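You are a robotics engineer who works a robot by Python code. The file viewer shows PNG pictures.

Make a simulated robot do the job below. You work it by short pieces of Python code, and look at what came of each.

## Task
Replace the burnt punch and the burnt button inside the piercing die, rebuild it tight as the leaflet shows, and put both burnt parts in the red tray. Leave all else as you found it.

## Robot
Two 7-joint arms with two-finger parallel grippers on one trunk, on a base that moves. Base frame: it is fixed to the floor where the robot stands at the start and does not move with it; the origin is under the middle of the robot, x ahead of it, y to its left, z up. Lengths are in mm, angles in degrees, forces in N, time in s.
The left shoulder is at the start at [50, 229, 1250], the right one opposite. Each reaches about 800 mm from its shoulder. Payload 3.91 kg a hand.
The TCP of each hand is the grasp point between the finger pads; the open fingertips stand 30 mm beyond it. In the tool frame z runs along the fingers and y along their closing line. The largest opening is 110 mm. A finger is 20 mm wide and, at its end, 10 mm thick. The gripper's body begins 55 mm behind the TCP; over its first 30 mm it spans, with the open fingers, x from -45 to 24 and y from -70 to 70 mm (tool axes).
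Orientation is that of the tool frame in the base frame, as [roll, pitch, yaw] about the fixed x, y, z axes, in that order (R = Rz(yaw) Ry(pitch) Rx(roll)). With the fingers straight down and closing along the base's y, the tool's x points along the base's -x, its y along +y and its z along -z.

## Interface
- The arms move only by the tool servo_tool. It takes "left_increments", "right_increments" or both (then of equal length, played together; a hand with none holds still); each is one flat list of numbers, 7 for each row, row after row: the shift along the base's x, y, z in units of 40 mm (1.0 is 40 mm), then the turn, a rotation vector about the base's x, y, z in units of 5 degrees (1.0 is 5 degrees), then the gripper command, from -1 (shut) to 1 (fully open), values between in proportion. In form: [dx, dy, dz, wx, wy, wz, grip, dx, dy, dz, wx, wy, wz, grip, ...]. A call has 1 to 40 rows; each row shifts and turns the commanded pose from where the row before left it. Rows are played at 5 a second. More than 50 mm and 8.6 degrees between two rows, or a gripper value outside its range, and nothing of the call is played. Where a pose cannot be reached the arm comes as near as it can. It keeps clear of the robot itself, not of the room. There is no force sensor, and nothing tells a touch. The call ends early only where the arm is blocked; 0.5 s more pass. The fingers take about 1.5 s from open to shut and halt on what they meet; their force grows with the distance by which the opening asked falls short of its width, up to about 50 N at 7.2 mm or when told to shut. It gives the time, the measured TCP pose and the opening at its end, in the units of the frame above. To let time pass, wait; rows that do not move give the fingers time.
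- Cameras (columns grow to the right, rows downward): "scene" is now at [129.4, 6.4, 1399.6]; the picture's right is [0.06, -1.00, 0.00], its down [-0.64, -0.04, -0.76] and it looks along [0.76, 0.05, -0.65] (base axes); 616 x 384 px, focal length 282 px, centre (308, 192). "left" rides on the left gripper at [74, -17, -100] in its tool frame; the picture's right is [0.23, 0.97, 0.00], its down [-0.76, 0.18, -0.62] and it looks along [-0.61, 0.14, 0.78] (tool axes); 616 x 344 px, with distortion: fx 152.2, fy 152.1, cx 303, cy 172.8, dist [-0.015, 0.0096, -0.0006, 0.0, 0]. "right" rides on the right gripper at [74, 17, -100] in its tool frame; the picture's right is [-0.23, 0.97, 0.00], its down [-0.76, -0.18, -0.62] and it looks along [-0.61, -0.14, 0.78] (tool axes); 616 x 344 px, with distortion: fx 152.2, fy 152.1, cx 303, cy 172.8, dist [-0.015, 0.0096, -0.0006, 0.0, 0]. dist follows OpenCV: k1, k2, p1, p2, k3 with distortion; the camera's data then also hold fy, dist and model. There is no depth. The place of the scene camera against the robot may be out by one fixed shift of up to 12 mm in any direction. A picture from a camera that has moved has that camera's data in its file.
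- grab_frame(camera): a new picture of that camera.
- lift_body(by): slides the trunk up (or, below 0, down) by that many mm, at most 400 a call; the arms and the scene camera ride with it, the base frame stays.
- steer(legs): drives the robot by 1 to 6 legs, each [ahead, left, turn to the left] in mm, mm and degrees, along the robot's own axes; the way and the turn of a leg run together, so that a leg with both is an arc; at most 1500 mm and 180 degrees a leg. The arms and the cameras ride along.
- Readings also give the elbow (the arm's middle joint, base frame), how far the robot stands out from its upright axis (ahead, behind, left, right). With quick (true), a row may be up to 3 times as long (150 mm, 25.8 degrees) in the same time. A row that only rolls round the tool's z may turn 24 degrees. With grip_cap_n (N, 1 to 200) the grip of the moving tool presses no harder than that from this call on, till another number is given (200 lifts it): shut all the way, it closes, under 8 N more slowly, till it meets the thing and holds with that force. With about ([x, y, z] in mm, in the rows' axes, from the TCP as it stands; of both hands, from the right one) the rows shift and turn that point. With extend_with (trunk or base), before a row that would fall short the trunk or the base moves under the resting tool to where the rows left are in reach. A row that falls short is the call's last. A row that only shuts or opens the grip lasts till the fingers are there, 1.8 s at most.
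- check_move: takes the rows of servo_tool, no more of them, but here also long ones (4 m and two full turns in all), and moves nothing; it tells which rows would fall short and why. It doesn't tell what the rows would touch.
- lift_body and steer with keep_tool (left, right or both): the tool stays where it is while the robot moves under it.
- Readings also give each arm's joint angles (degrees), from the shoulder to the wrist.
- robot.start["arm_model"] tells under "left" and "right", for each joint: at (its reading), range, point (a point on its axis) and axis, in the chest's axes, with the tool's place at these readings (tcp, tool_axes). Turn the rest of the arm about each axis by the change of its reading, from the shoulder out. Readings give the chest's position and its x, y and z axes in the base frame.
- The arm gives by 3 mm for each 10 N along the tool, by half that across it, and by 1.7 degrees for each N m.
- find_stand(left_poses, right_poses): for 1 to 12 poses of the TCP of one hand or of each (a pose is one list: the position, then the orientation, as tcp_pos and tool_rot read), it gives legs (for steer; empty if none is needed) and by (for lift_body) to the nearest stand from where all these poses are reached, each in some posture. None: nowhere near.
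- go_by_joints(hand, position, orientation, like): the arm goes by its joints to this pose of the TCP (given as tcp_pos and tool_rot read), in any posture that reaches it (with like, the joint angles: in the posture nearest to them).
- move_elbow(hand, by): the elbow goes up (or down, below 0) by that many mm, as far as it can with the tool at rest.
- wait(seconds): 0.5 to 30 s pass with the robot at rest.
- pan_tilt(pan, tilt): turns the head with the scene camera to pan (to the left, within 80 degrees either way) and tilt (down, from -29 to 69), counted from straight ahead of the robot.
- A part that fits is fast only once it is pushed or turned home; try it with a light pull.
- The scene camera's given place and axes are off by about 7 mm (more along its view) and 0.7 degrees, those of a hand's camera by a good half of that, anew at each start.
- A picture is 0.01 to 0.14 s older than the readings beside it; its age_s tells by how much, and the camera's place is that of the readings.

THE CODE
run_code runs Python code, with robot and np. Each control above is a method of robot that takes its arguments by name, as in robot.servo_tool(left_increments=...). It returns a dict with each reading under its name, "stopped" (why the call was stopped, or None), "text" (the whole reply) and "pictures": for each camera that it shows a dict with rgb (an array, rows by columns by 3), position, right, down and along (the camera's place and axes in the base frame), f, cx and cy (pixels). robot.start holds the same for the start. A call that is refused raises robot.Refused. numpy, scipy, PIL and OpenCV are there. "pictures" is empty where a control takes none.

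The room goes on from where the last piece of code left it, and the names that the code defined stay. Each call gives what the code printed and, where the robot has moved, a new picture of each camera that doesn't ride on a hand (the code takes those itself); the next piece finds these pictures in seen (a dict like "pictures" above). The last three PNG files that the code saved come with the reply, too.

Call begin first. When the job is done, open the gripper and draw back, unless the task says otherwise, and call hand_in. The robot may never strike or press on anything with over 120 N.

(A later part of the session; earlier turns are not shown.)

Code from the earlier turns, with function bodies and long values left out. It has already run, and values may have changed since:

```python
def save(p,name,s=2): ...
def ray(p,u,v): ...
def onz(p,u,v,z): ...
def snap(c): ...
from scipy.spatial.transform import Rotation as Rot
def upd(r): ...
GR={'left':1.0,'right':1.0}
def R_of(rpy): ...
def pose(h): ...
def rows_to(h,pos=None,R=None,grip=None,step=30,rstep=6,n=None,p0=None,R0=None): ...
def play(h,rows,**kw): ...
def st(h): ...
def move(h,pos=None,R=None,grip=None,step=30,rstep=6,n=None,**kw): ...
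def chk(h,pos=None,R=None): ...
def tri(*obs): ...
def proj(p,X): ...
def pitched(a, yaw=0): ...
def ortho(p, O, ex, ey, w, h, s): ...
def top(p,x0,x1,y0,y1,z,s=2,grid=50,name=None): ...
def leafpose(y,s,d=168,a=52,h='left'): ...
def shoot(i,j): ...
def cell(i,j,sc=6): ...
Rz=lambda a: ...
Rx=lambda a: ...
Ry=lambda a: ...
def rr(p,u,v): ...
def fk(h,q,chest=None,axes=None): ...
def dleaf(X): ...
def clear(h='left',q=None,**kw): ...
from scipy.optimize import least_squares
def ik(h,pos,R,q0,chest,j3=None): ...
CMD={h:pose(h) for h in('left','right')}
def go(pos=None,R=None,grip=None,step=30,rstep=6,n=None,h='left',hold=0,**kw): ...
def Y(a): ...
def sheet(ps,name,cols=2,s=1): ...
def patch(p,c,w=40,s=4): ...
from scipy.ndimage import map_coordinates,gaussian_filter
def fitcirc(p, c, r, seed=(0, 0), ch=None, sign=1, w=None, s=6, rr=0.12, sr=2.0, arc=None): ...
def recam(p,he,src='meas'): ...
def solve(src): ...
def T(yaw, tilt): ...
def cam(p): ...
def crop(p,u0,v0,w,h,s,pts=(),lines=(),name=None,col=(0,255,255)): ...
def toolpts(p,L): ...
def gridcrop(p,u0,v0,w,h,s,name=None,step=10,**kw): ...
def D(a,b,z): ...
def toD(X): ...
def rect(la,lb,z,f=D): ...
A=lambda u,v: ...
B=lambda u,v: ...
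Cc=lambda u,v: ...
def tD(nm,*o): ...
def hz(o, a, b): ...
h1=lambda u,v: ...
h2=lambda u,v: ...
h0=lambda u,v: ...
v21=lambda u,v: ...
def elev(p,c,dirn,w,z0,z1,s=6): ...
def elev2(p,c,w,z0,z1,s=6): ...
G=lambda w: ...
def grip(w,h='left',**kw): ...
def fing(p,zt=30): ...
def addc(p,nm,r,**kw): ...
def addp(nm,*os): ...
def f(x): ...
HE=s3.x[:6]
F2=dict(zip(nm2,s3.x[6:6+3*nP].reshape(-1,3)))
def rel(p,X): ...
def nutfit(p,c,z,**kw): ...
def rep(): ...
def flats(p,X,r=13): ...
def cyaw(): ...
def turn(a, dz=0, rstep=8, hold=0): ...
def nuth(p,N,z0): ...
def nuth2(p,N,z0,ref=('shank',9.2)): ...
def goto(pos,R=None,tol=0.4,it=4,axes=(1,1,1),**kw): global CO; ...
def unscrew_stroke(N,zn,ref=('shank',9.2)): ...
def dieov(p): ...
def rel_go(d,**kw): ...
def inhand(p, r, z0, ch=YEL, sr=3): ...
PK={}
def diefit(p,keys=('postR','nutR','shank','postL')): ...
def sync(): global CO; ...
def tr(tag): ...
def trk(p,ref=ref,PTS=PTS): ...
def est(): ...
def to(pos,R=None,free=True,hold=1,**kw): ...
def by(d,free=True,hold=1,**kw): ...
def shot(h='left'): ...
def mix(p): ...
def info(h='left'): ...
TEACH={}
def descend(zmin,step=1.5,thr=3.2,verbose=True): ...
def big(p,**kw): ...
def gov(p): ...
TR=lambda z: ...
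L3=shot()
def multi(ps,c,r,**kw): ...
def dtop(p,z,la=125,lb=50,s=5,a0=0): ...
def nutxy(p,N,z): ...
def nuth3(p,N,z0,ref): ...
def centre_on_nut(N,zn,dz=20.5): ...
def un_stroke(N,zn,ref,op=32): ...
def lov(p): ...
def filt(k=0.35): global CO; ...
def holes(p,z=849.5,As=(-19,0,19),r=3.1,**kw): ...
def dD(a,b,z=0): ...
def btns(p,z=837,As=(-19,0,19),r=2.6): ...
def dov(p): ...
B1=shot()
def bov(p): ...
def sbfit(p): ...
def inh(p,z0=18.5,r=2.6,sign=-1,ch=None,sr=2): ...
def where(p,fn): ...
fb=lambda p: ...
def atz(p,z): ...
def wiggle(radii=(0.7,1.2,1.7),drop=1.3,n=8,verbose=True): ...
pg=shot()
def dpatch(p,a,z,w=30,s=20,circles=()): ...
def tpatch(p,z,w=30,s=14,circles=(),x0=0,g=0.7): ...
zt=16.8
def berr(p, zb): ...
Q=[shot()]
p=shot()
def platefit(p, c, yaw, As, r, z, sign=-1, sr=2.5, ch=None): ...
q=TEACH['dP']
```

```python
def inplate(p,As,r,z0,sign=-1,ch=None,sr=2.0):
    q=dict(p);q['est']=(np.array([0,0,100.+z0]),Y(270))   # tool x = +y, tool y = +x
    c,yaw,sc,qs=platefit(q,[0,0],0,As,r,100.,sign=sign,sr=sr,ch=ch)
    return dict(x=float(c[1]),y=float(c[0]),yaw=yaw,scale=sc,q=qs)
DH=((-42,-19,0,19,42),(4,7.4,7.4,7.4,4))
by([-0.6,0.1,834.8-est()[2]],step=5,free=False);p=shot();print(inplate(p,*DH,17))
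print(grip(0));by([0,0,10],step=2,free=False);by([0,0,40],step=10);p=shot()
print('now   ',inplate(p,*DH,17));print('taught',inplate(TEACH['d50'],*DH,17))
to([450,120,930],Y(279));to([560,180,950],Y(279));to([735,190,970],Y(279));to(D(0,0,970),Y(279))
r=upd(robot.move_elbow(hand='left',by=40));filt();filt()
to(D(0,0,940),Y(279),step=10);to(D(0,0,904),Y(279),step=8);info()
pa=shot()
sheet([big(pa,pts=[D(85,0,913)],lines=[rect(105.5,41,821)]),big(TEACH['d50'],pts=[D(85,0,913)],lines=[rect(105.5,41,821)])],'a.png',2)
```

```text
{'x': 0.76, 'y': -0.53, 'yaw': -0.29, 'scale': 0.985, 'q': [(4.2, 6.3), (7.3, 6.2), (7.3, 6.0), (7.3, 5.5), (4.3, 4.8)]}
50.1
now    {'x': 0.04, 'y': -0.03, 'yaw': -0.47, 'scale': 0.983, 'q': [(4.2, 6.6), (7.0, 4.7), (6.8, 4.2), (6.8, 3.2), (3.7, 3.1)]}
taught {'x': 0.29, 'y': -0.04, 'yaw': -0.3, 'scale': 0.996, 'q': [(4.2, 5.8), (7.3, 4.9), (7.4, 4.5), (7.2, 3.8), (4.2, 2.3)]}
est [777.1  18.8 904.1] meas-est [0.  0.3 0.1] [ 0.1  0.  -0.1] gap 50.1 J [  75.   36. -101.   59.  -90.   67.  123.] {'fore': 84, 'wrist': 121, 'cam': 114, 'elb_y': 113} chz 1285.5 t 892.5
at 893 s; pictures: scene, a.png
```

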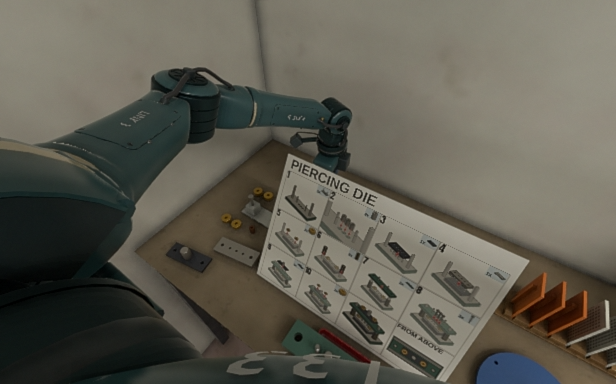

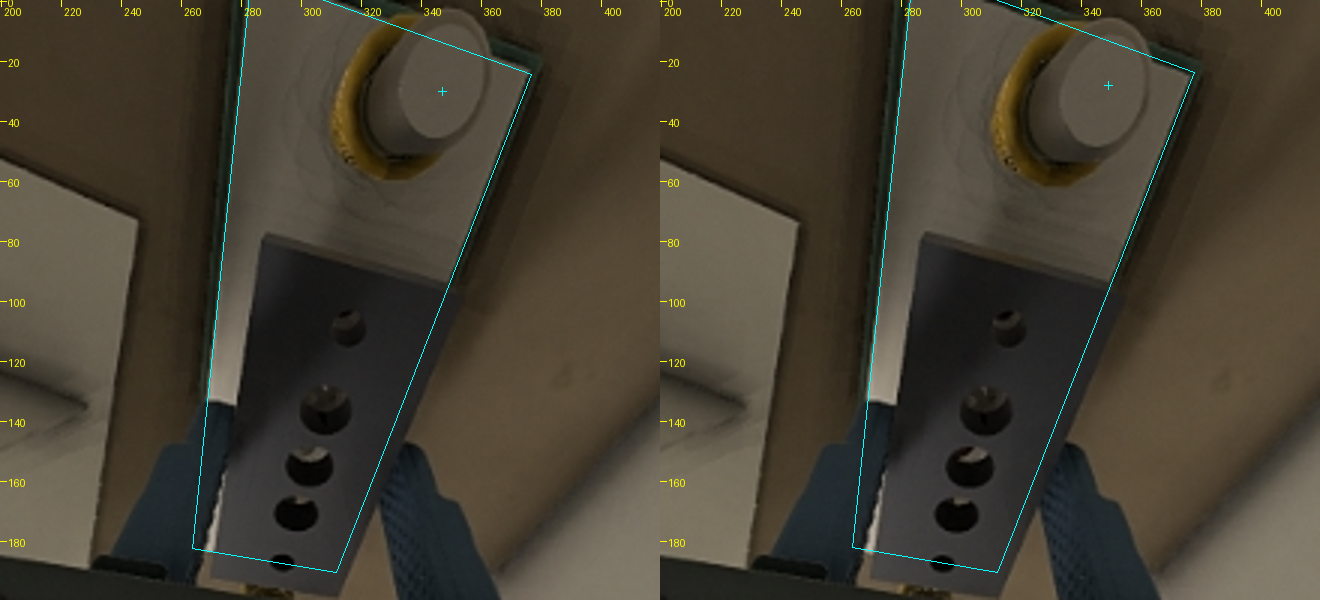

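```python
def edge_obs(p,P0,P1,nrm,sign,n=14,rng=2.5):
    # search across a 3D horizontal edge; returns pixel positions of the edge
    c=cam(p);g=gaussian_filter(p['rgb'].astype(float).mean(2),0.6);out=[]
    ts=np.arange(-rng,rng+.01,.1)
    for s in np.linspace(0,1,n):
        X=P0+(P1-P0)*s;prof=0
        for o in (-1,0,1):
            uv=proj(c,X+o*(P1-P0)/np.linalg.norm(P1-P0)+ts[:,None]*nrm)
            prof=prof+map_coordinates(g,[uv[:,1],uv[:,0]],order=3,mode='nearest')/3
        uv=proj(c,X)[0]
        if not(3<uv[0]<612 and 3<uv[1]<180):continue
        d=sign*np.gradient(prof);k=int(np.argmax(d))
        if 0<k<len(ts)-1 and d[k]>0.35: out.append((X,nrm,proj(c,X+ts[k]*nrm)[0]))
    return out
def locate(p,side=1,zsig=0.8,post=True,verbose=False,a_lo=10):
    ea=dD(1,0);eb=dD(0,1);E=[]
    E+=edge_obs(p,D(side*a_lo,-41*side,821),D(side*100,-41*side,821),-eb*side,-1)
    E+=edge_obs(p,D(side*105.5,-38*side,821),D(side*105.5,-15*side,821),ea*side,-1,n=6)
    E+=edge_obs(p,D(side*80,41*side,821),D(side*102,41*side,821),eb*side,-1,n=6)
    if side==1:
        f_=F2['foot'];E+=edge_obs(p,f_+[0,-4,0],f_+[0,-70,0],np.array([1.,0,0]),-1,n=8)
        E+=edge_obs(p,f_+[-4,0,0],f_+[-50,0,0],np.array([0,1.,0]),-1,n=8)
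    c0=cam(p);a0,R0=p['est'];PC=None
    if post:
        Pp=D(side*85,0,913);X,R,q=fitcirc(c0,Pp,6.3,sign=post if isinstance(post,int) and not isinstance(post,bool) else 1,rr=.08,sr=2.5);PC=(Pp,proj(c0,X)[0])
        if verbose:print('post',toD(X),round(R,1),round(q,1))
    def f(x):
        c=recam(p,HE,(a0+x[:3],Rot.from_rotvec(x[3:],degrees=True)*R0))
        r=[(onz(c,uv[0],uv[1],X[2])-X)@n_/0.5 for X,n_,uv in E]
        if PC:r+=list((onz(c,PC[1][0],PC[1][1],913)-PC[0])[:2]/0.15)
        return np.r_[r,x[2]/zsig,x[3:5]/0.08,x[5]/0.15]
    s=least_squares(f,np.zeros(6),loss='soft_l1')
    if verbose:print(len(E),'rms',np.sqrt(np.mean(s.fun[:len(E)]**2)).round(2)*.5,s.x.round(2))
    return toD(a0+s.x[:3]+0)*1.0,round(float(s.x[5]),2)
for k in('d0','d8','d22','d38','d50'): print(k,locate(TEACH[k],verbose=True),locate(TEACH[k],post=False))
print('now',locate(pa,verbose=True),locate(pa,post=False))
```

```text
post [ 8.40e+01 -6.00e-01  9.13e+02] 6.0 3.2
30 rms 0.11 [ 0.35  0.69  1.01 -0.02 -0.01  0.12]
d0 (array([ -0.,  -0., 855.]), 0.12) (array([-4.000e-01, -1.000e-01,  8.547e+02]), -0.0)
post [ 8.40e+01 -8.00e-01  9.13e+02] 5.9 3.5
31 rms 0.505 [ 0.65  0.81  0.8  -0.03  0.01  0.18]
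d8 (array([0.000e+00, 3.000e-01, 8.628e+02]), 0.18) (array([-5.000e-01,  1.000e-01,  8.622e+02]), 0.03)
post [ 8.44e+01 -4.00e-01  9.13e+02] 5.9 4.3
35 rms 0.35 [ 0.39  0.54  0.47 -0.05  0.03  0.18]
d22 (array([-2.000e-01, -0.000e+00,  8.765e+02]), 0.18) (array([-7.00e-01, -2.00e-01,  8.76e+02]), 0.04)
post [ 8.49e+01 -1.00e-01  9.13e+02] 6.5 4.6
35 rms 0.14 [ 0.04  0.36 -0.83  0.04  0.02 -0.11]
d38 (array([-3.000e-01, -4.000e-01,  8.912e+02]), -0.11) (array([ 2.000e-01, -2.000e-01,  8.916e+02]), 0.05)
post [ 8.39e+01 -5.00e-01  9.13e+02] 6.0 4.3
35 rms 0.085 [ 0.52  1.22 -0.09 -0.01 -0.02  0.06]
d50 (array([5.000e-01, 2.000e-01, 9.039e+02]), 0.06) (array([3.000e-01, 2.000e-01, 9.038e+02]), 0.02)
post [ 8.56e+01 -5.00e-01  9.13e+02] 6.0 4.3
35 rms 0.11 [ 0.29 -0.54  0.29  0.03 -0.02 -0.18]
now (array([-4.000e-01,  2.000e-01,  9.044e+02]), -0.18) (array([-1.000e-01,  4.000e-01,  9.047e+02]), -0.09)
at 893 s; pictures: none, as the robot has not moved
```

```python
by(dD(0.1,-0.3,-4),free=False,step=2)
print(descend(874,step=2,thr=2.8))
p=shot();print(locate(p),locate(p,post=False));info()
sheet([dov(p),dov(TEACH['d22'])],'a.png',2)
```

```text
[(898.1, 898.7), (896.1, 896.5), (894.1, 895.2), (892.1, 891.6), (890.1, 889.3), (888.1, 888.3), (886.1, 886.7), (884.1, 883.8), (882.1, 883.4), (880.1, 880.3), (878.1, 878.1), (876.1, 875.5), (874.1, 873.9), (872.1, 872.5)]
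(np.float64(872.5), np.float64(0.4))
(array([ 3.000e-01, -1.000e-01,  8.731e+02]), -0.07) (array([ 1.000e-01, -2.000e-01,  8.727e+02]), -0.09)
est [776.8  18.9 872.1] meas-est [-0.7 -0.5  0.4] [ 0.1  0.  -0.1] gap 50.1 J [  72.   33. -101.   53.  -90.   64.  121.] {'fore': 60, 'wrist': 121, 'cam': 129, 'elb_y': 101} chz 1285.5 t 901.4
at 901 s; pictures: scene, a.png
```

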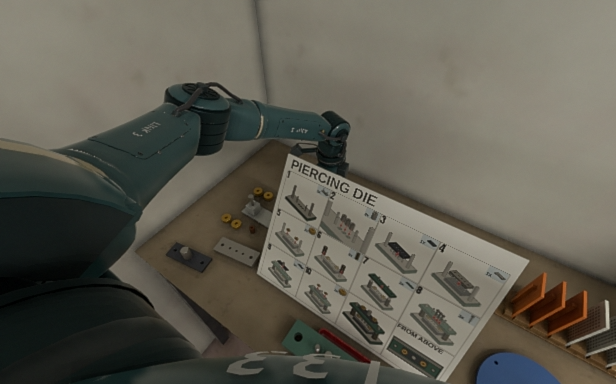

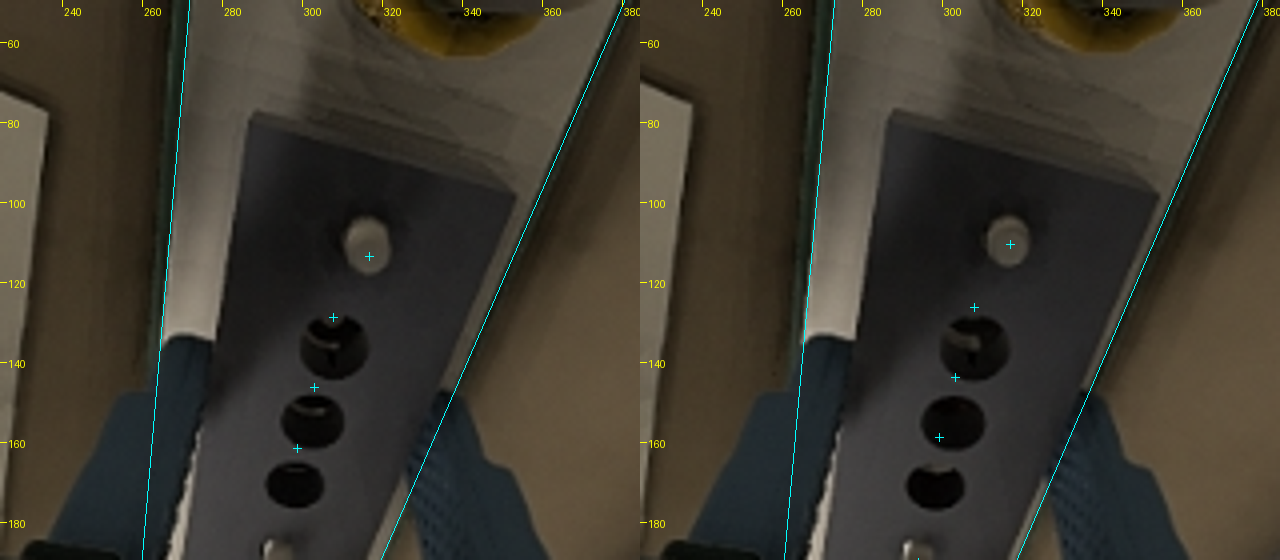

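```python
r=upd(robot.move_elbow(hand='left',by=30));info()
p=shot();L,_=locate(p,post=False);print(L)
by(dD(-0.4-L[0],-L[1]),free=False)
print(descend(851,step=1.2,thr=2.8))
p=shot();print(locate(p,post=False,zsig=3));info()
sheet([dov(p),dov(TEACH['d0'])],'a.png',2)
```

```text
est [776.8  18.9 872.1] meas-est [ 0.5 -1.  -0.6] [ 0.2  0.1 -0.1] gap 50.1 J [  79.   30. -119.   53.  -76.   57.  120.] {'fore': 71, 'wrist': 122, 'cam': 130, 'elb_y': 91} chz 1286.0 t 902.3
[-3.00e-01  4.00e-01  8.72e+02]
[(870.9, 872.3), (869.7, 872.2), (868.5, 872.2)]
(np.float64(872.2), np.float64(3.7))
(array([-2.000e-01, -4.000e-01,  8.706e+02]), -0.06)
est [776.4  18.7 868.5] meas-est [ 0.9 -1.5  3.7] [ 0.4 -0.  -0.3] gap 50.1 J [  79.   30. -119.   53.  -76.   57.  120.] {'fore': 72, 'wrist': 122, 'cam': 130, 'elb_y': 91} chz 1286.9 t 904.8
at 905 s; pictures: scene, a.png
```

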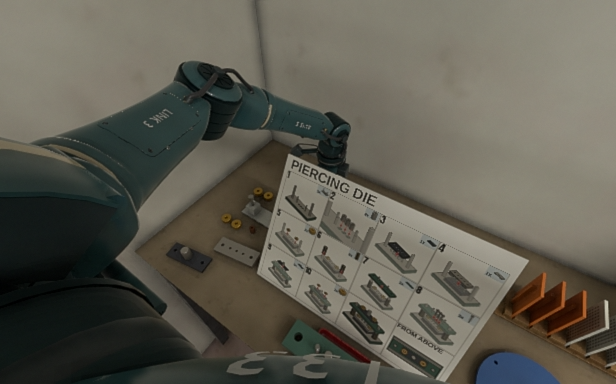

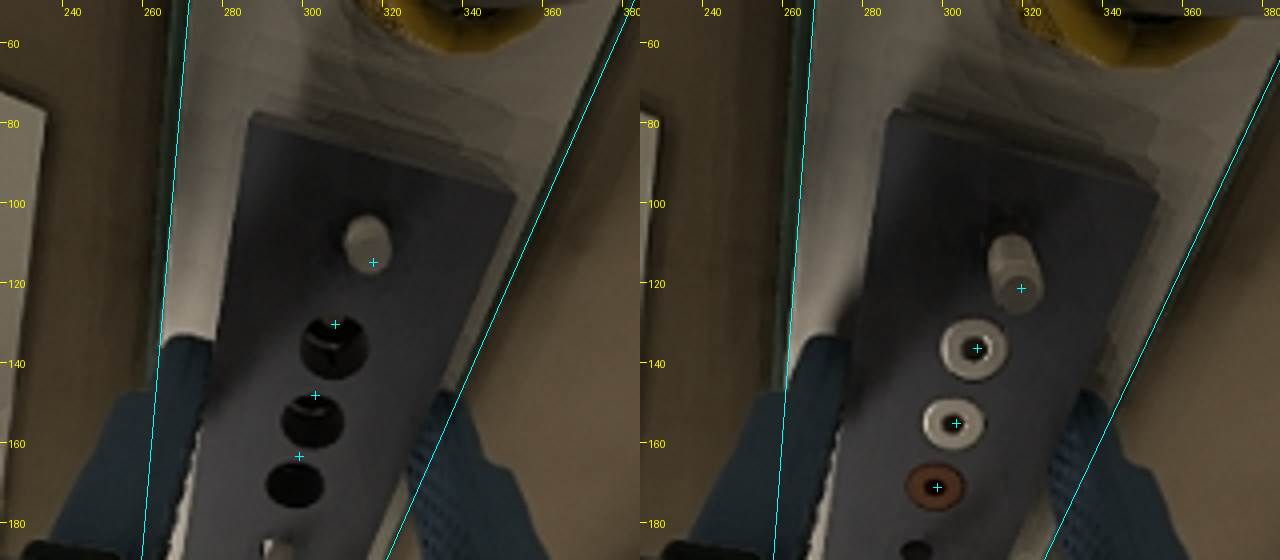

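```python
def circle(r,turns=1,n=10,yawamp=0):
    pts=[np.zeros(3)]+[dD(r*np.cos(t),r*np.sin(t)) for t in np.linspace(0,2*np.pi*turns,int(n*turns)+1)]+[np.zeros(3)]
    ya=[0]+[yawamp*np.sin(2.0*t) for t in np.linspace(0,2*np.pi*turns,int(n*turns)+1)]+[0]
    rows=[list((b-a)/40)+[0,0,(y1-y0)/5,GR['left']] for a,b,y0,y1 in zip(pts[:-1],pts[1:],ya[:-1],ya[1:])]
    r_=play('left',rows)
    if r_['stopped']:print(r_['text'][:200])
    return round(float(pose('left')[0][2]-est()[2]),1)
by([0,0,0.8],free=False)
for r_ in (1.0,1.6,2.0):
    d=circle(r_,1,12);print(r_,d,pose('left')[0][2])
    if pose('left')[0][2]<870:break
print(descend(851,step=1.2,thr=3))
p=shot();print(locate(p,post=False,zsig=3));info()
sheet([dov(p),dov(TEACH['d0'])],'a.png',2)
```

```text
1.0 2.8 872.1
1.6 2.8 872.1
2.0 1.5 870.8
[(868.1, 870.7), (866.9, 870.9)]
(np.float64(870.9), np.float64(4.0))
(array([-2.000e-01, -3.000e-01,  8.712e+02]), -0.05)
est [776.4  18.7 866.9] meas-est [ 0.2 -1.   4. ] [ 0.3  0.  -0. ] gap 50.1 J [  78.   30. -119.   52.  -76.   57.  120.] {'fore': 70, 'wrist': 122, 'cam': 130, 'elb_y': 89} chz 1285.6 t 915.7
at 916 s; pictures: scene, a.png
```

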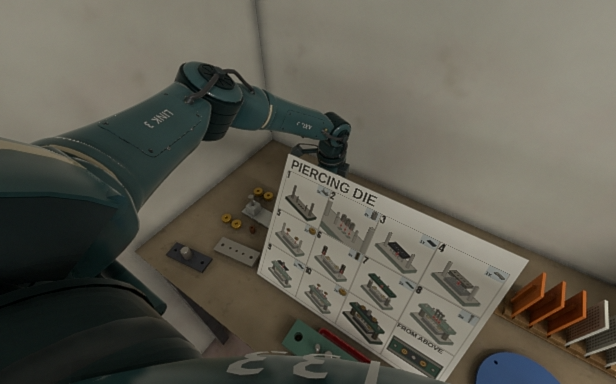

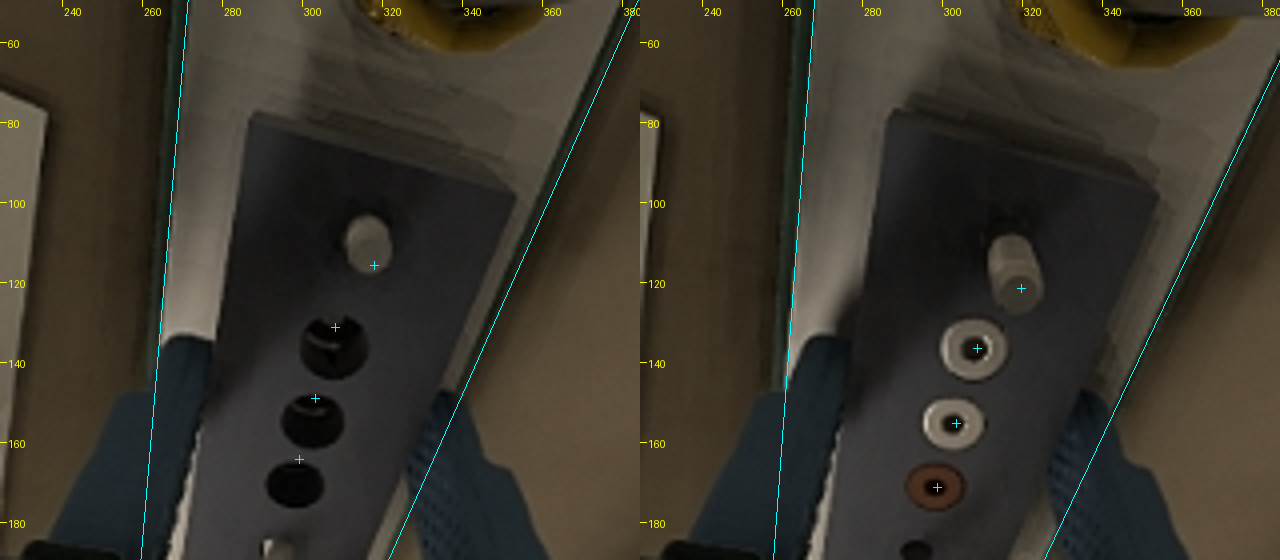

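```python
by([0,0,5],free=False,step=2);by([0,0,-1.7],free=False)
tgt=np.array([-0.7,0.2])
for i in range(8):
    p=shot();L,_=locate(p,post=False,zsig=1.5);e=L[:2]-tgt;print(L,toD(est()),p['meas'][0][2])
    if np.abs(e).max()<0.2:break
    by(dD(*np.clip(-0.7*e,-0.45,0.45)),free=False)
print(descend(851,step=1.2,thr=2.8))
p=shot();print(locate(p,post=False,zsig=3));info()
```

```text
[1.000e-01 0.000e+00 8.722e+02] [ 1.000e-01 -7.000e-01  8.702e+02] 871.1
[-3.00e-01 -1.00e-01  8.72e+02] [-3.000e-01 -5.000e-01  8.702e+02] 871.1
[-3.00e-01 -1.00e-01  8.72e+02] [-6.000e-01 -3.000e-01  8.702e+02] 871.1
[-2.000e-01  1.000e-01  8.724e+02] [-9.000e-01 -1.000e-01  8.702e+02] 871.1
[-1.000e-01  1.000e-01  8.724e+02] [ -1.2  -0.  870.2] 871.1
[-3.000e-01 -1.000e-01  8.718e+02] [ -1.6   0.  870.2] 871.0
[-3.000e-01 -1.000e-01  8.717e+02] [-1.900e+00  2.000e-01  8.702e+02] 871.0
[-3.000e-01 -1.000e-01  8.717e+02] [-2.200e+00  4.000e-01  8.702e+02] 871.0
[(869.0, 872.3)]
(np.float64(872.3), np.float64(3.3))
(array([-1.000e-01,  3.000e-01,  8.724e+02]), 0.01)
est [778.1  16.4 869. ] meas-est [-0.4  3.1  3.3] [ 0.4  0.4 -0.1] gap 50.1 J [  78.   30. -118.   52.  -76.   58.  120.] {'fore': 71, 'wrist': 123, 'cam': 130, 'elb_y': 87} chz 1285.8 t 921.8
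at 922 s; pictures: scene
```

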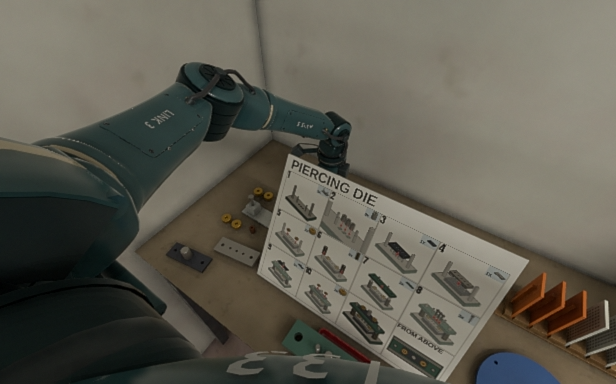

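```python
by(dD(2.1,-0.5,3),free=False);by([0,0,8],free=False,step=2)
def relocated(p,**kw):
    L,w=locate(p,**kw);q=dict(p);q['est']=(D(*L),Rz(w)*p['est'][1]);return q
for nm,p in [('d0',TEACH['d0']),('B1',B1),('b_open',TEACH['b_open']),('b24',TEACH['b24']),('pg',pg),('Q0',Q[0]),('Q1',Q[1])]:
    q=relocated(p,post=False);print(nm,toD(q['est'][0]),btns(q))
```

```text
d0 [-4.000e-01 -1.000e-01  8.547e+02] [[-0.7, -0.2, 5.3], [-0.4, -0.2, 8.3], [-0.3, -0.1, 8.2]]
B1 [-1.040e+01 -2.000e-01  8.857e+02] [[-0.5, -0.2, 5.0], [-0.3, -0.2, 7.4], [-0.2, -0.0, 6.1]]
b_open [-19.8  -0.9 856.2] [[-0.4, -0.2, 4.8], [-0.3, -0.1, 6.4], [-0.2, -0.0, 5.5]]
b24 [-1.950e+01 -8.000e-01  8.797e+02] [[2.4, -1.9, 2.1], [-0.1, -0.0, 4.5], [-0.1, -0.0, 6.3]]
pg [-1.840e+01  4.000e-01  8.876e+02] [[1.7, -1.3, 3.9], [0.1, 0.3, 5.1], [0.1, 0.1, 6.5]]
Q0 [-1.740e+01  3.000e-01  8.541e+02] [[-1.0, 0.5, 7.8], [-0.1, 0.2, 6.6], [0.0, 0.2, 5.7]]
Q1 [-9.500e+00  6.000e-01  9.011e+02] [[-1.1, 0.2, 7.9], [-0.4, -0.2, 8.1], [-0.3, -0.3, 6.6]]
at 923 s; pictures: scene
```

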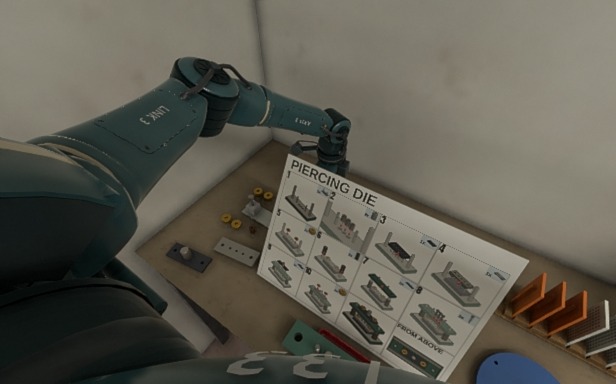

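```python
by([0,0,26],free=False,step=2.5);by([0,0,62],step=10);to([735,190,968],Y(279));to([540,170,940],Y(279));to([436,80,890],Y(279));to([436,80,843],Y(279),step=10)
print(descend(826))
by([0,0,3],free=False);PK['die']=est().copy();print(grip(62));TEACH['dP2']=shot()
by([0,0,25],step=8);to([450,120,930],Y(279));to([560,180,950],Y(279));to([735,180,975],Y(279));to(D(0,0,965),Y(279));grip(20)
r=upd(robot.move_elbow(hand='left',by=50));filt();filt();info()
to(D(-19,0,930),Y(279),step=10);to(D(-19,0,880),Y(279),step=10);pa=shot();print(btns(relocated(pa,post=False)))
turn(244);tx=np.array([0.82,0.57]);ty=np.array([-0.57,0.82])
hp=np.array([-19.15,0])-3*tx
to(D(*hp,872),Y(244),step=5);pb=shot();print(btns(pb),toD(est()));info()
sheet([bov(pa),gridcrop(cam(pb),260,95,90,90,7,lines=fing(pb))],'a.png',2)
```

```text
[(842.1, 843.0), (840.6, 840.3), (839.1, 839.0), (837.6, 837.6), (836.1, 836.8), (834.6, 835.3), (833.1, 835.7), (831.6, 835.7)]
(np.float64(835.7), np.float64(4.1))
62.0
est [777.7  19.2 965.3] meas-est [0.4 0.4 0.4] [-0.1 -0.1  0.1] gap 20.4 J [  95.   35. -127.   66.  -71.   61.  124.] {'fore': 145, 'wrist': 122, 'cam': 102, 'elb_y': 113} chz 1285.2 t 952.8
[[-1.0, 0.2, 6.8], [-0.6, 0.2, 5.9], [-0.4, 0.2, 6.1]]
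[[-1.0, 0.5, 10.2], [-0.7, 0.4, 8.4], [-0.7, 0.2, 5.7]] [-21.9  -2.  871.6]
est [778.6  -3.2 871.6] meas-est [-0.4 -0.6 -0.6] [-0.   0.1 -0. ] gap 20.4 J [  80.   28. -121.   54.  -74.   56.   87.] {'fore': 72, 'wrist': 122, 'cam': 166, 'elb_y': 81} chz 1282.1 t 957.6
at 958 s; pictures: scene, a.png
```

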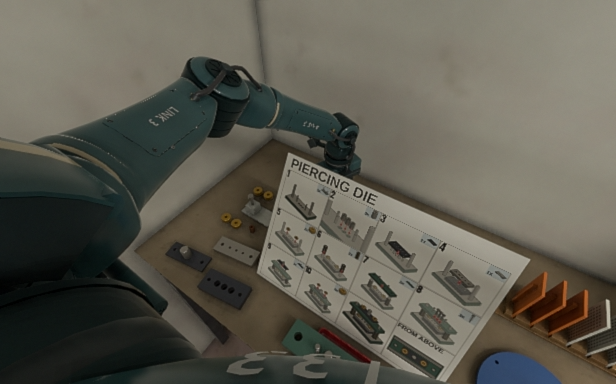

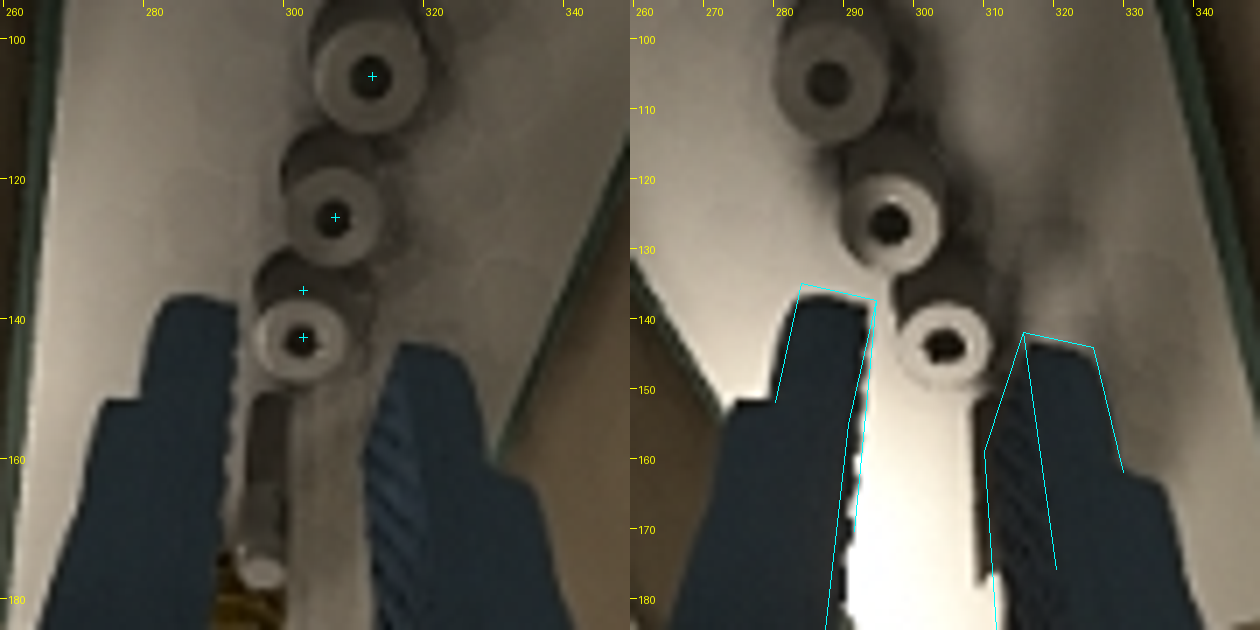

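```python
to([*est()[:2],968],Y(244),step=15);turn(279);to([735,180,970],Y(279));to([560,180,950],Y(279));grip(62);to([436,80,900],Y(279));to([436,80,860],Y(279),step=10)
p=shot();c_,yw,sc,qs=platefit(p,[436,80],9,(-19,0,19),7.4,817.8);print(c_,yw,sc,qs)
by([c_[0]-est()[0],c_[1]-est()[1],834.8-est()[2]],step=5,free=False);p=shot();print(inplate(p,*DH,17))
print(grip(0));p=shot();print('gripped',inplate(p,*DH,17));by([0,0,10],step=2,free=False);by([0,0,40],step=10);p=shot()
print('now   ',inplate(p,*DH,17));print('taught',inplate(TEACH['d50'],*DH,17))
to([450,120,930],Y(279));to([560,180,950],Y(279));to([735,190,970],Y(279));to(D(0,0,970),Y(279))
r=upd(robot.move_elbow(hand='left',by=60));filt();filt()
to(D(0,0,940),Y(279),step=10);to(D(0,0,904),Y(279),step=8);info()
pa=shot();print(locate(pa,post=False));print('now   ',inplate(pa,*DH,17))
```

```text
[435.85  80.21] 8.68 0.995 [(7.3, 5.9), (7.3, 5.7), (7.4, 5.3)]
{'x': -0.53, 'y': -0.78, 'yaw': -0.2, 'scale': 0.994, 'q': [(4.2, 6.1), (7.3, 6.2), (7.3, 6.0), (7.4, 5.5), (4.3, 4.8)]}
49.8
gripped {'x': -0.71, 'y': -0.11, 'yaw': -0.25, 'scale': 0.995, 'q': [(4.2, 6.4), (7.4, 6.4), (7.3, 6.2), (7.4, 5.6), (4.3, 5.0)]}
now    {'x': -1.28, 'y': 0.09, 'yaw': -0.5, 'scale': 0.985, 'q': [(4.2, 6.5), (7.3, 4.8), (6.8, 4.3), (6.8, 3.3), (3.8, 3.2)]}
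taught {'x': 0.29, 'y': -0.04, 'yaw': -0.3, 'scale': 0.996, 'q': [(4.2, 5.8), (7.3, 4.9), (7.4, 4.5), (7.2, 3.8), (4.2, 2.3)]}
est [777.   18.1 903.5] meas-est [-0.2 -1.2 -0.9] [-0.   0.1  0. ] gap 49.8 J [  86.   32. -124.   60.  -73.   58.  122.] {'fore': 96, 'wrist': 121, 'cam': 113, 'elb_y': 101} chz 1279.1 t 983.9
(array([ -1.3,   0. , 904.2]), 0.01)
now    {'x': -0.85, 'y': 0.01, 'yaw': -0.56, 'scale': 0.988, 'q': [(4.2, 6.0), (7.3, 5.3), (7.4, 3.6), (7.4, 3.8), (3.7, 3.3)]}
at 984 s; pictures: scene
```

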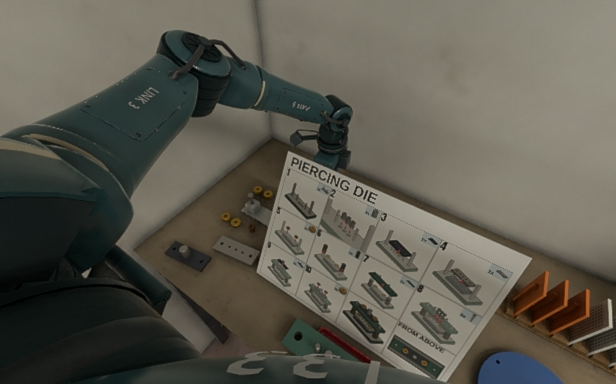

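```python
by(dD(1.9,0,-3),free=False,step=2);p=shot();L,_=locate(p,post=False);print(L)
if np.abs(L[:2]-[0.6,0]).max()>0.4: by(dD(*(0.8*(np.array([0.6,0])-L[:2]))),free=False);print(locate(shot(),post=False))
print(descend(877,step=2,thr=2.8))
if pose('left')[0][2]<880:
    c=CMD['left'][0].copy();lim={}
    for nm,d in dict(ap=(2,0),am=(-2,0),bp=(0,2),bm=(0,-2)).items():
        go(c+dD(*d),hold=2);lim[nm]=locate(shot(),post=False)[0];print(nm,lim[nm])
    go(c,hold=2);print(locate(shot(),post=False),toD(est()))
```

```text
[2.000e-01 4.000e-01 9.012e+02]
[(898.5, 898.6), (896.5, 896.9), (894.5, 895.1), (892.5, 893.2), (890.5, 890.7), (888.5, 889.8), (886.5, 887.8), (884.5, 885.3), (882.5, 883.3), (880.5, 880.2), (878.5, 878.3), (876.5, 878.4)]
(np.float64(878.4), np.float64(1.9))
ap [1.400e+00 2.000e-01 8.768e+02]
am [-0.000e+00  2.000e-01  8.776e+02]
bp [-2.000e-01  3.000e-01  8.771e+02]
bm [-1.000e-01 -8.000e-01  8.772e+02]
(array([ 7.000e-01, -1.000e-01,  8.771e+02]), -0.03) [ 1.300e+00 -2.000e-01  8.765e+02]
at 996 s; pictures: scene
```

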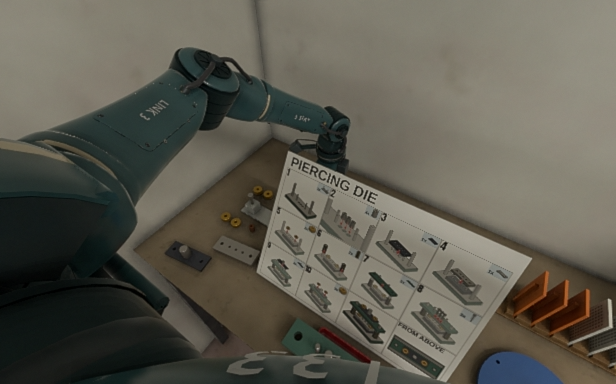

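```python
def tap(tgt,zh,zc,loc,press=4.5,drop=2.5,tol=0.2):
    # hover at zh, trim, press to zc-press; True if it went deeper than zc-drop
    by([0,0,zh-est()[2]],free=False,step=2)
    for i in range(3):
        L=loc(shot());e=np.array(tgt)-L[:2]
        if np.abs(e).max()<=tol:break
        by(dD(*np.clip(0.7*e,-0.5,0.5)),free=False)
    by([0,0,zc-press-est()[2]],free=False,step=1.5,hold=2)
    p=shot();L2=loc(p);print('hover',L,'press',L2,p['meas'][0][2],toD(est()))
    return L2[2]<zc-drop
locE=lambda p:locate(p,post=False,zsig=3)[0]
for tg in [(0.6,-0.1),(0.4,0.0),(0.7,-0.3),(0.8,0.1),(0.4,-0.3),(0.6,-0.1)]:
    ok=tap(tg,873,871.3,locE)
    if ok:break
print(ok)
```

```text
hover [1.400e+00 5.000e-01 8.735e+02] press [2.000e-01 5.000e-01 8.672e+02] 866.8 [  1.    0.  866.8]
True
at 1000 s; pictures: scene
```

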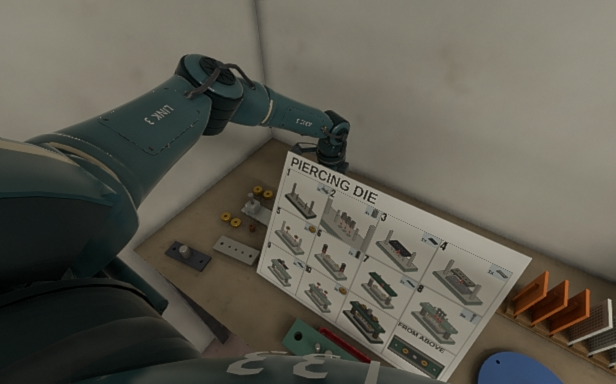

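```python
print(descend(848,step=1.5,thr=3.2));info()
by([0,0,3],free=False);print(grip(62));pa=shot()
by([0,0,26],step=5);pb=shot();print(btns(relocated(pb,post=False)))
sheet([dov(pa),dov(TEACH['d0'])],'a.png',2)
```

```text
[(865.3, 866.5), (863.8, 864.8), (862.3, 862.0), (860.8, 861.2), (859.3, 860.3), (857.8, 857.5), (856.3, 856.3), (854.8, 855.3), (853.3, 853.7), (851.8, 853.7), (850.3, 853.7)]
(np.float64(853.7), np.float64(3.4))
est [777.   19.7 850.3] meas-est [0.7 0.1 3.4] [-0.   0.1  0. ] gap 49.8 J [  78.   29. -122.   50.  -72.   55.  118.] {'fore': 60, 'wrist': 122, 'cam': 137, 'elb_y': 82} chz 1280.3 t 1005.8
62.1
[[-0.9, 0.3, 7.8], [-0.6, 0.2, 7.9], [-0.6, 0.1, 7.8]]
at 1009 s; pictures: scene, a.png
```

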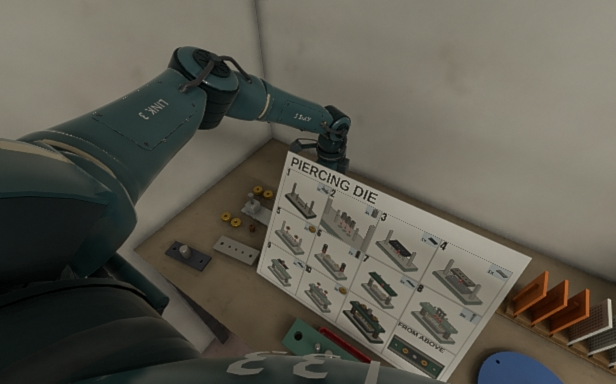

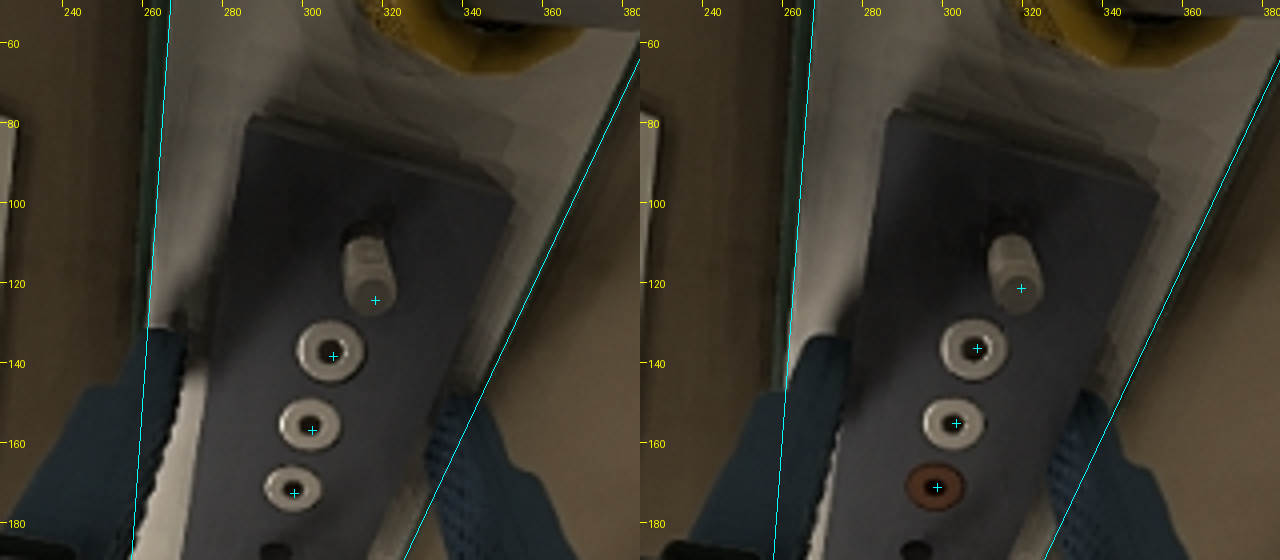

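```python
SH=((-42,-19,0,19,42),(4.2,3.15,3.15,3.15,4.2))
to([*est()[:2],968],Y(279),step=15);to([735,180,970],Y(279));to([560,170,945],Y(279));grip(54);to([520,125,900],Y(279));to([520,125,858],Y(279),step=10)
p=shot();c_,yw,sc,qs=platefit(p,[520,125],9,*SH,814);print(c_,yw,sc,qs)
by([c_[0]-est()[0],c_[1]-est()[1],833.9-est()[2]],step=5,free=False);p=shot();print(inplate(p,*SH,19.8))
print(grip(0));p=shot();print('gripped',inplate(p,*SH,19.8));by([0,0,10],step=2,free=False);by([0,0,40],step=10);p=shot()
print('now   ',inplate(p,*SH,19.8));print('taught',inplate(TEACH['s30'],*SH,19.8))
to([545,170,945],Y(279));to([735,190,970],Y(279));to(D(0,0,970),Y(279))
r=upd(robot.move_elbow(hand='left',by=50));filt();filt()
to(D(0,0,940),Y(279),step=10);to(D(0,0,903),Y(279),step=8);info()
pa=shot();print(locate(pa,post=False));print('now   ',inplate(pa,*SH,19.8))
for k in('s0','s10','s30'):print(k,locate(TEACH[k],post=False))
```

```text
[519.47 123.85] 8.87 0.996 [(4.2, 8.3), (3.1, 8.6), (3.2, 8.0), (3.2, 8.0), (4.3, 7.5)]
{'x': 0.51, 'y': -0.27, 'yaw': -0.06, 'scale': 0.99, 'q': [(4.3, 8.7), (3.1, 9.0), (3.2, 8.9), (3.2, 8.3), (4.3, 7.7)]}
39.8
gripped {'x': 0.53, 'y': -0.15, 'yaw': -0.07, 'scale': 0.992, 'q': [(4.2, 8.7), (3.1, 9.2), (3.2, 8.9), (3.2, 8.3), (4.3, 7.3)]}
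now    {'x': 0.52, 'y': -0.14, 'yaw': -0.07, 'scale': 0.992, 'q': [(4.2, 8.9), (3.1, 9.2), (3.2, 8.5), (3.2, 7.2), (4.4, 5.2)]}
taught {'x': -0.98, 'y': -0.08, 'yaw': -0.15, 'scale': 0.994, 'q': [(4.3, 8.2), (3.1, 8.3), (3.1, 8.2), (3.2, 7.5), (4.3, 5.9)]}
est [777.6  18.2 903. ] meas-est [ 0.8 -0.9  0.1] [ 0.  -0.1  0. ] gap 39.8 J [  86.   32. -125.   58.  -72.   57.  122.] {'fore': 96, 'wrist': 122, 'cam': 116, 'elb_y': 98} chz 1284.4 t 1030.6
(array([-3.000e-01,  1.700e+00,  9.037e+02]), 0.03)
now    {'x': 0.55, 'y': -0.16, 'yaw': -0.04, 'scale': 0.992, 'q': [(4.2, 8.3), (3.1, 8.7), (3.2, 8.5), (3.2, 7.5), (4.4, 6.1)]}
s0 (array([ 7.000e-01, -4.000e-01,  8.693e+02]), 0.01)
s10 (array([ 1.300e+00, -1.000e-01,  8.806e+02]), -0.01)
s30 (array([6.000e-01, 3.000e-01, 9.001e+02]), -0.01)
at 1031 s; pictures: scene
```

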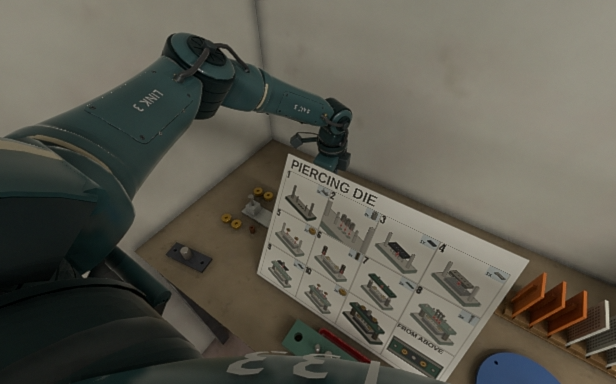

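```python
def trim(tgt,loc,tol=0.3,n=5,gain=0.8):
    for i in range(n):
        L=loc(shot());e=np.array(tgt)-L[:2]
        if np.abs(e).max()<=tol:break
        by(dD(*(gain*e)),free=False)
    else: L=loc(shot())
    print('trim',i,L);return L
locE1=lambda p:locate(p,post=False)[0]
by(dD(-0.15,-1.85,-3.5),free=False,step=2);trim((-0.45,-0.15),locE1,0.4)
print(descend(876,step=2,thr=2.8))
if pose('left')[0][2]<880:
    c=CMD['left'][0].copy();lim={}
    for nm,d in dict(ap=(2,0),am=(-2,0),c=(0,0),bp=(0,2),bm=(0,-2)).items():
        go(c+dD(*d),hold=2);lim[nm]=locE1(shot());print(nm,lim[nm])
    go(c,hold=2);print(locE1(shot()),toD(est()))
```

```text
trim 0 [-5.000e-01 -5.000e-01  9.002e+02]
[(897.5, 897.8), (895.5, 896.2), (893.5, 892.8), (891.5, 890.5), (889.5, 888.8), (887.5, 888.0), (885.5, 886.3), (883.5, 883.5), (881.5, 881.5), (879.5, 879.8), (877.5, 878.0), (875.5, 875.3)]
(np.float64(875.3), np.float64(-0.2))
ap [ 6.000e-01 -4.000e-01  8.752e+02]
am [-6.000e-01 -6.000e-01  8.749e+02]
c [-7.000e-01 -6.000e-01  8.756e+02]
bp [-6.000e-01  7.000e-01  8.753e+02]
bm [-2.000e-01 -2.600e+00  8.755e+02]
[-2.000e-01 -6.000e-01  8.754e+02] [-7.000e-01 -1.500e+00  8.755e+02]
at 1042 s; pictures: scene
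```

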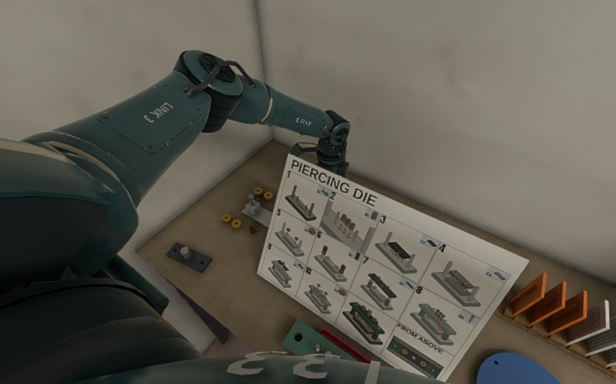

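```python
p=shot();print(locate(p,post=False,verbose=True),inplate(p,*SH,19.8))
by([0,0,-4],free=False,step=2);trim((-0.15,-0.1),locE1,0.2,gain=0.6)
print(descend(864,step=1.2,thr=2.0));print(locE1(shot()))
by([0,0,1.5],free=False);print(grip(54));pa=shot()
by([0,0,21],step=5);pb=shot()
for p in (pa,pb,TEACH['s0']):print(holes(relocated(p,post=False)))
print('orig',holes(relocated(L3,post=False)))
sheet([lov(relocated(pa,post=False)),lov(relocated(pb,post=False))],'a.png',2)
```

```text
35 rms 0.47 [ 0.78  0.57 -0.11 -0.01  0.    0.04]
(array([-3.000e-01, -6.000e-01,  8.754e+02]), 0.04) {'x': 0.75, 'y': -0.28, 'yaw': -0.65, 'scale': 0.984, 'q': [(4.3, 3.2), (3.1, 8.2), (3.2, 8.2), (3.2, 7.2), (4.7, 1.1)]}
trim 3 [-1.000e-01 -3.000e-01  8.714e+02]
[(870.3, 869.2), (869.1, 869.1), (867.9, 869.1), (866.7, 869.0)]
(np.float64(869.0), np.float64(2.3))
[-7.000e-01 -5.000e-01  8.689e+02]
53.6
[[-0.8, -0.2, 8.2], [-0.7, -0.2, 8.2], [-0.7, -0.1, 7.6]]
[[-1.0, 0.1, 8.1], [-0.8, 0.0, 7.9], [-0.6, 0.1, 7.4]]
[[-0.2, -0.5, 8.3], [-0.3, -0.5, 8.1], [-0.4, -0.4, 7.5]]
orig [[-0.4, -0.1, 6.8], [-0.4, 0.1, 7.2], [-0.2, 0.1, 6.5]]
at 1050 s; pictures: scene, a.png
```

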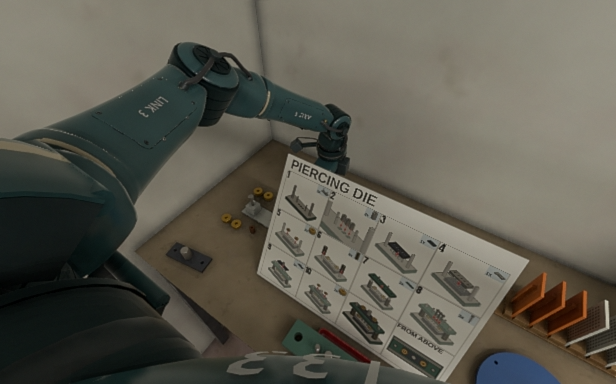

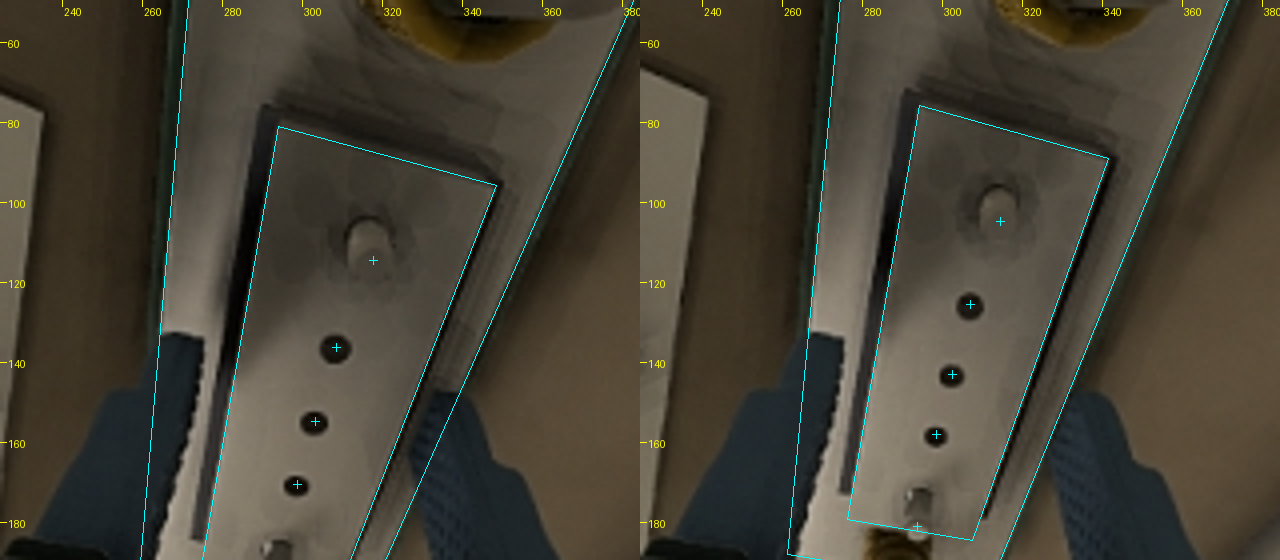

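```python
def strpos():
    p=shot();h_=np.array(holes(relocated(p,post=False)));return h_[:,:2].mean(0)
by([0,0,869.0-est()[2]],step=5,free=False);print(grip(0));T_=np.array([-0.25,0.0])
for i in range(10):
    s_=strpos();print(s_.round(2),toD(est()));e=T_-s_
    if np.abs(e).max()<0.22:break
    by(dD(*np.clip(0.7*e,-0.35,0.35)),free=False)
print(grip(54));print(strpos());by([0,0,21],step=5);print(strpos())
```

```text
40.2
[-0.6 -0.2] [-5.00e-01 -4.00e-01  8.69e+02]
[-0.63 -0.2 ] [-2.00e-01 -2.00e-01  8.69e+02]
[-0.63 -0.2 ] [ 0.00e+00 -1.00e-01  8.69e+02]
[0.27 0.  ] [3.00e-01 0.00e+00 8.69e+02]
[ 0.27 -0.13] [-1.00e-01  0.00e+00  8.69e+02]
[ 0.23 -0.13] [-4.00e-01  1.00e-01  8.69e+02]
[0.13 0.  ] [-7.00e-01  2.00e-01  8.69e+02]
[-0.5  0.3] [-1.00e+00  2.00e-01  8.69e+02]
[-0.43  0.23] [-8.00e-01  0.00e+00  8.69e+02]
[-0.6   0.27] [-7.00e-01 -2.00e-01  8.69e+02]
53.9
[-0.63333333  0.3       ]
[-0.9  0.6]
at 1059 s; pictures: scene
```

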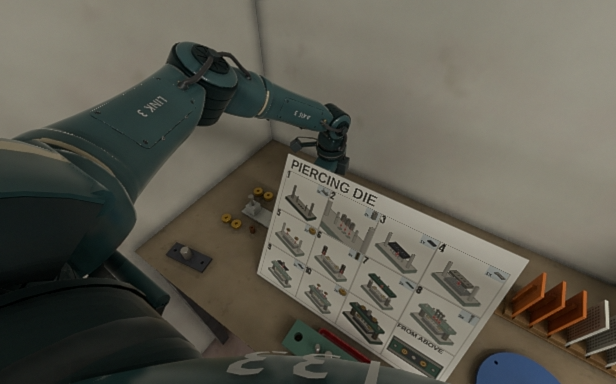

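```python
by([0,0,869.0-est()[2]],step=5,free=False);print(grip(0));s_=strpos();print(s_.round(2),toD(est()))
by(dD(*(0.8*(T_-s_)),4),free=False,step=2)
for i in range(12):
    by([0,0,868.6-est()[2]],free=False,step=2);s_=strpos();print(s_.round(2),toD(est()));e=T_-s_
    if np.abs(e).max()<0.22:break
    by(dD(*np.clip(0.4*e,-0.3,0.3),4),free=False,step=2)
else: by([0,0,868.6-est()[2]],free=False,step=2)
print(grip(54));print(strpos());by([0,0,21],step=5);print(strpos())
```

```text
39.6
[-0.83 -0.17] [-2.00e-01 -5.00e-01  8.69e+02]
[-0.03  0.03] [ 3.000e-01 -3.000e-01  8.686e+02]
54.0
[-0.43333333  0.26666667]
[-0.53333333  0.36666667]
at 1065 s; pictures: scene
```

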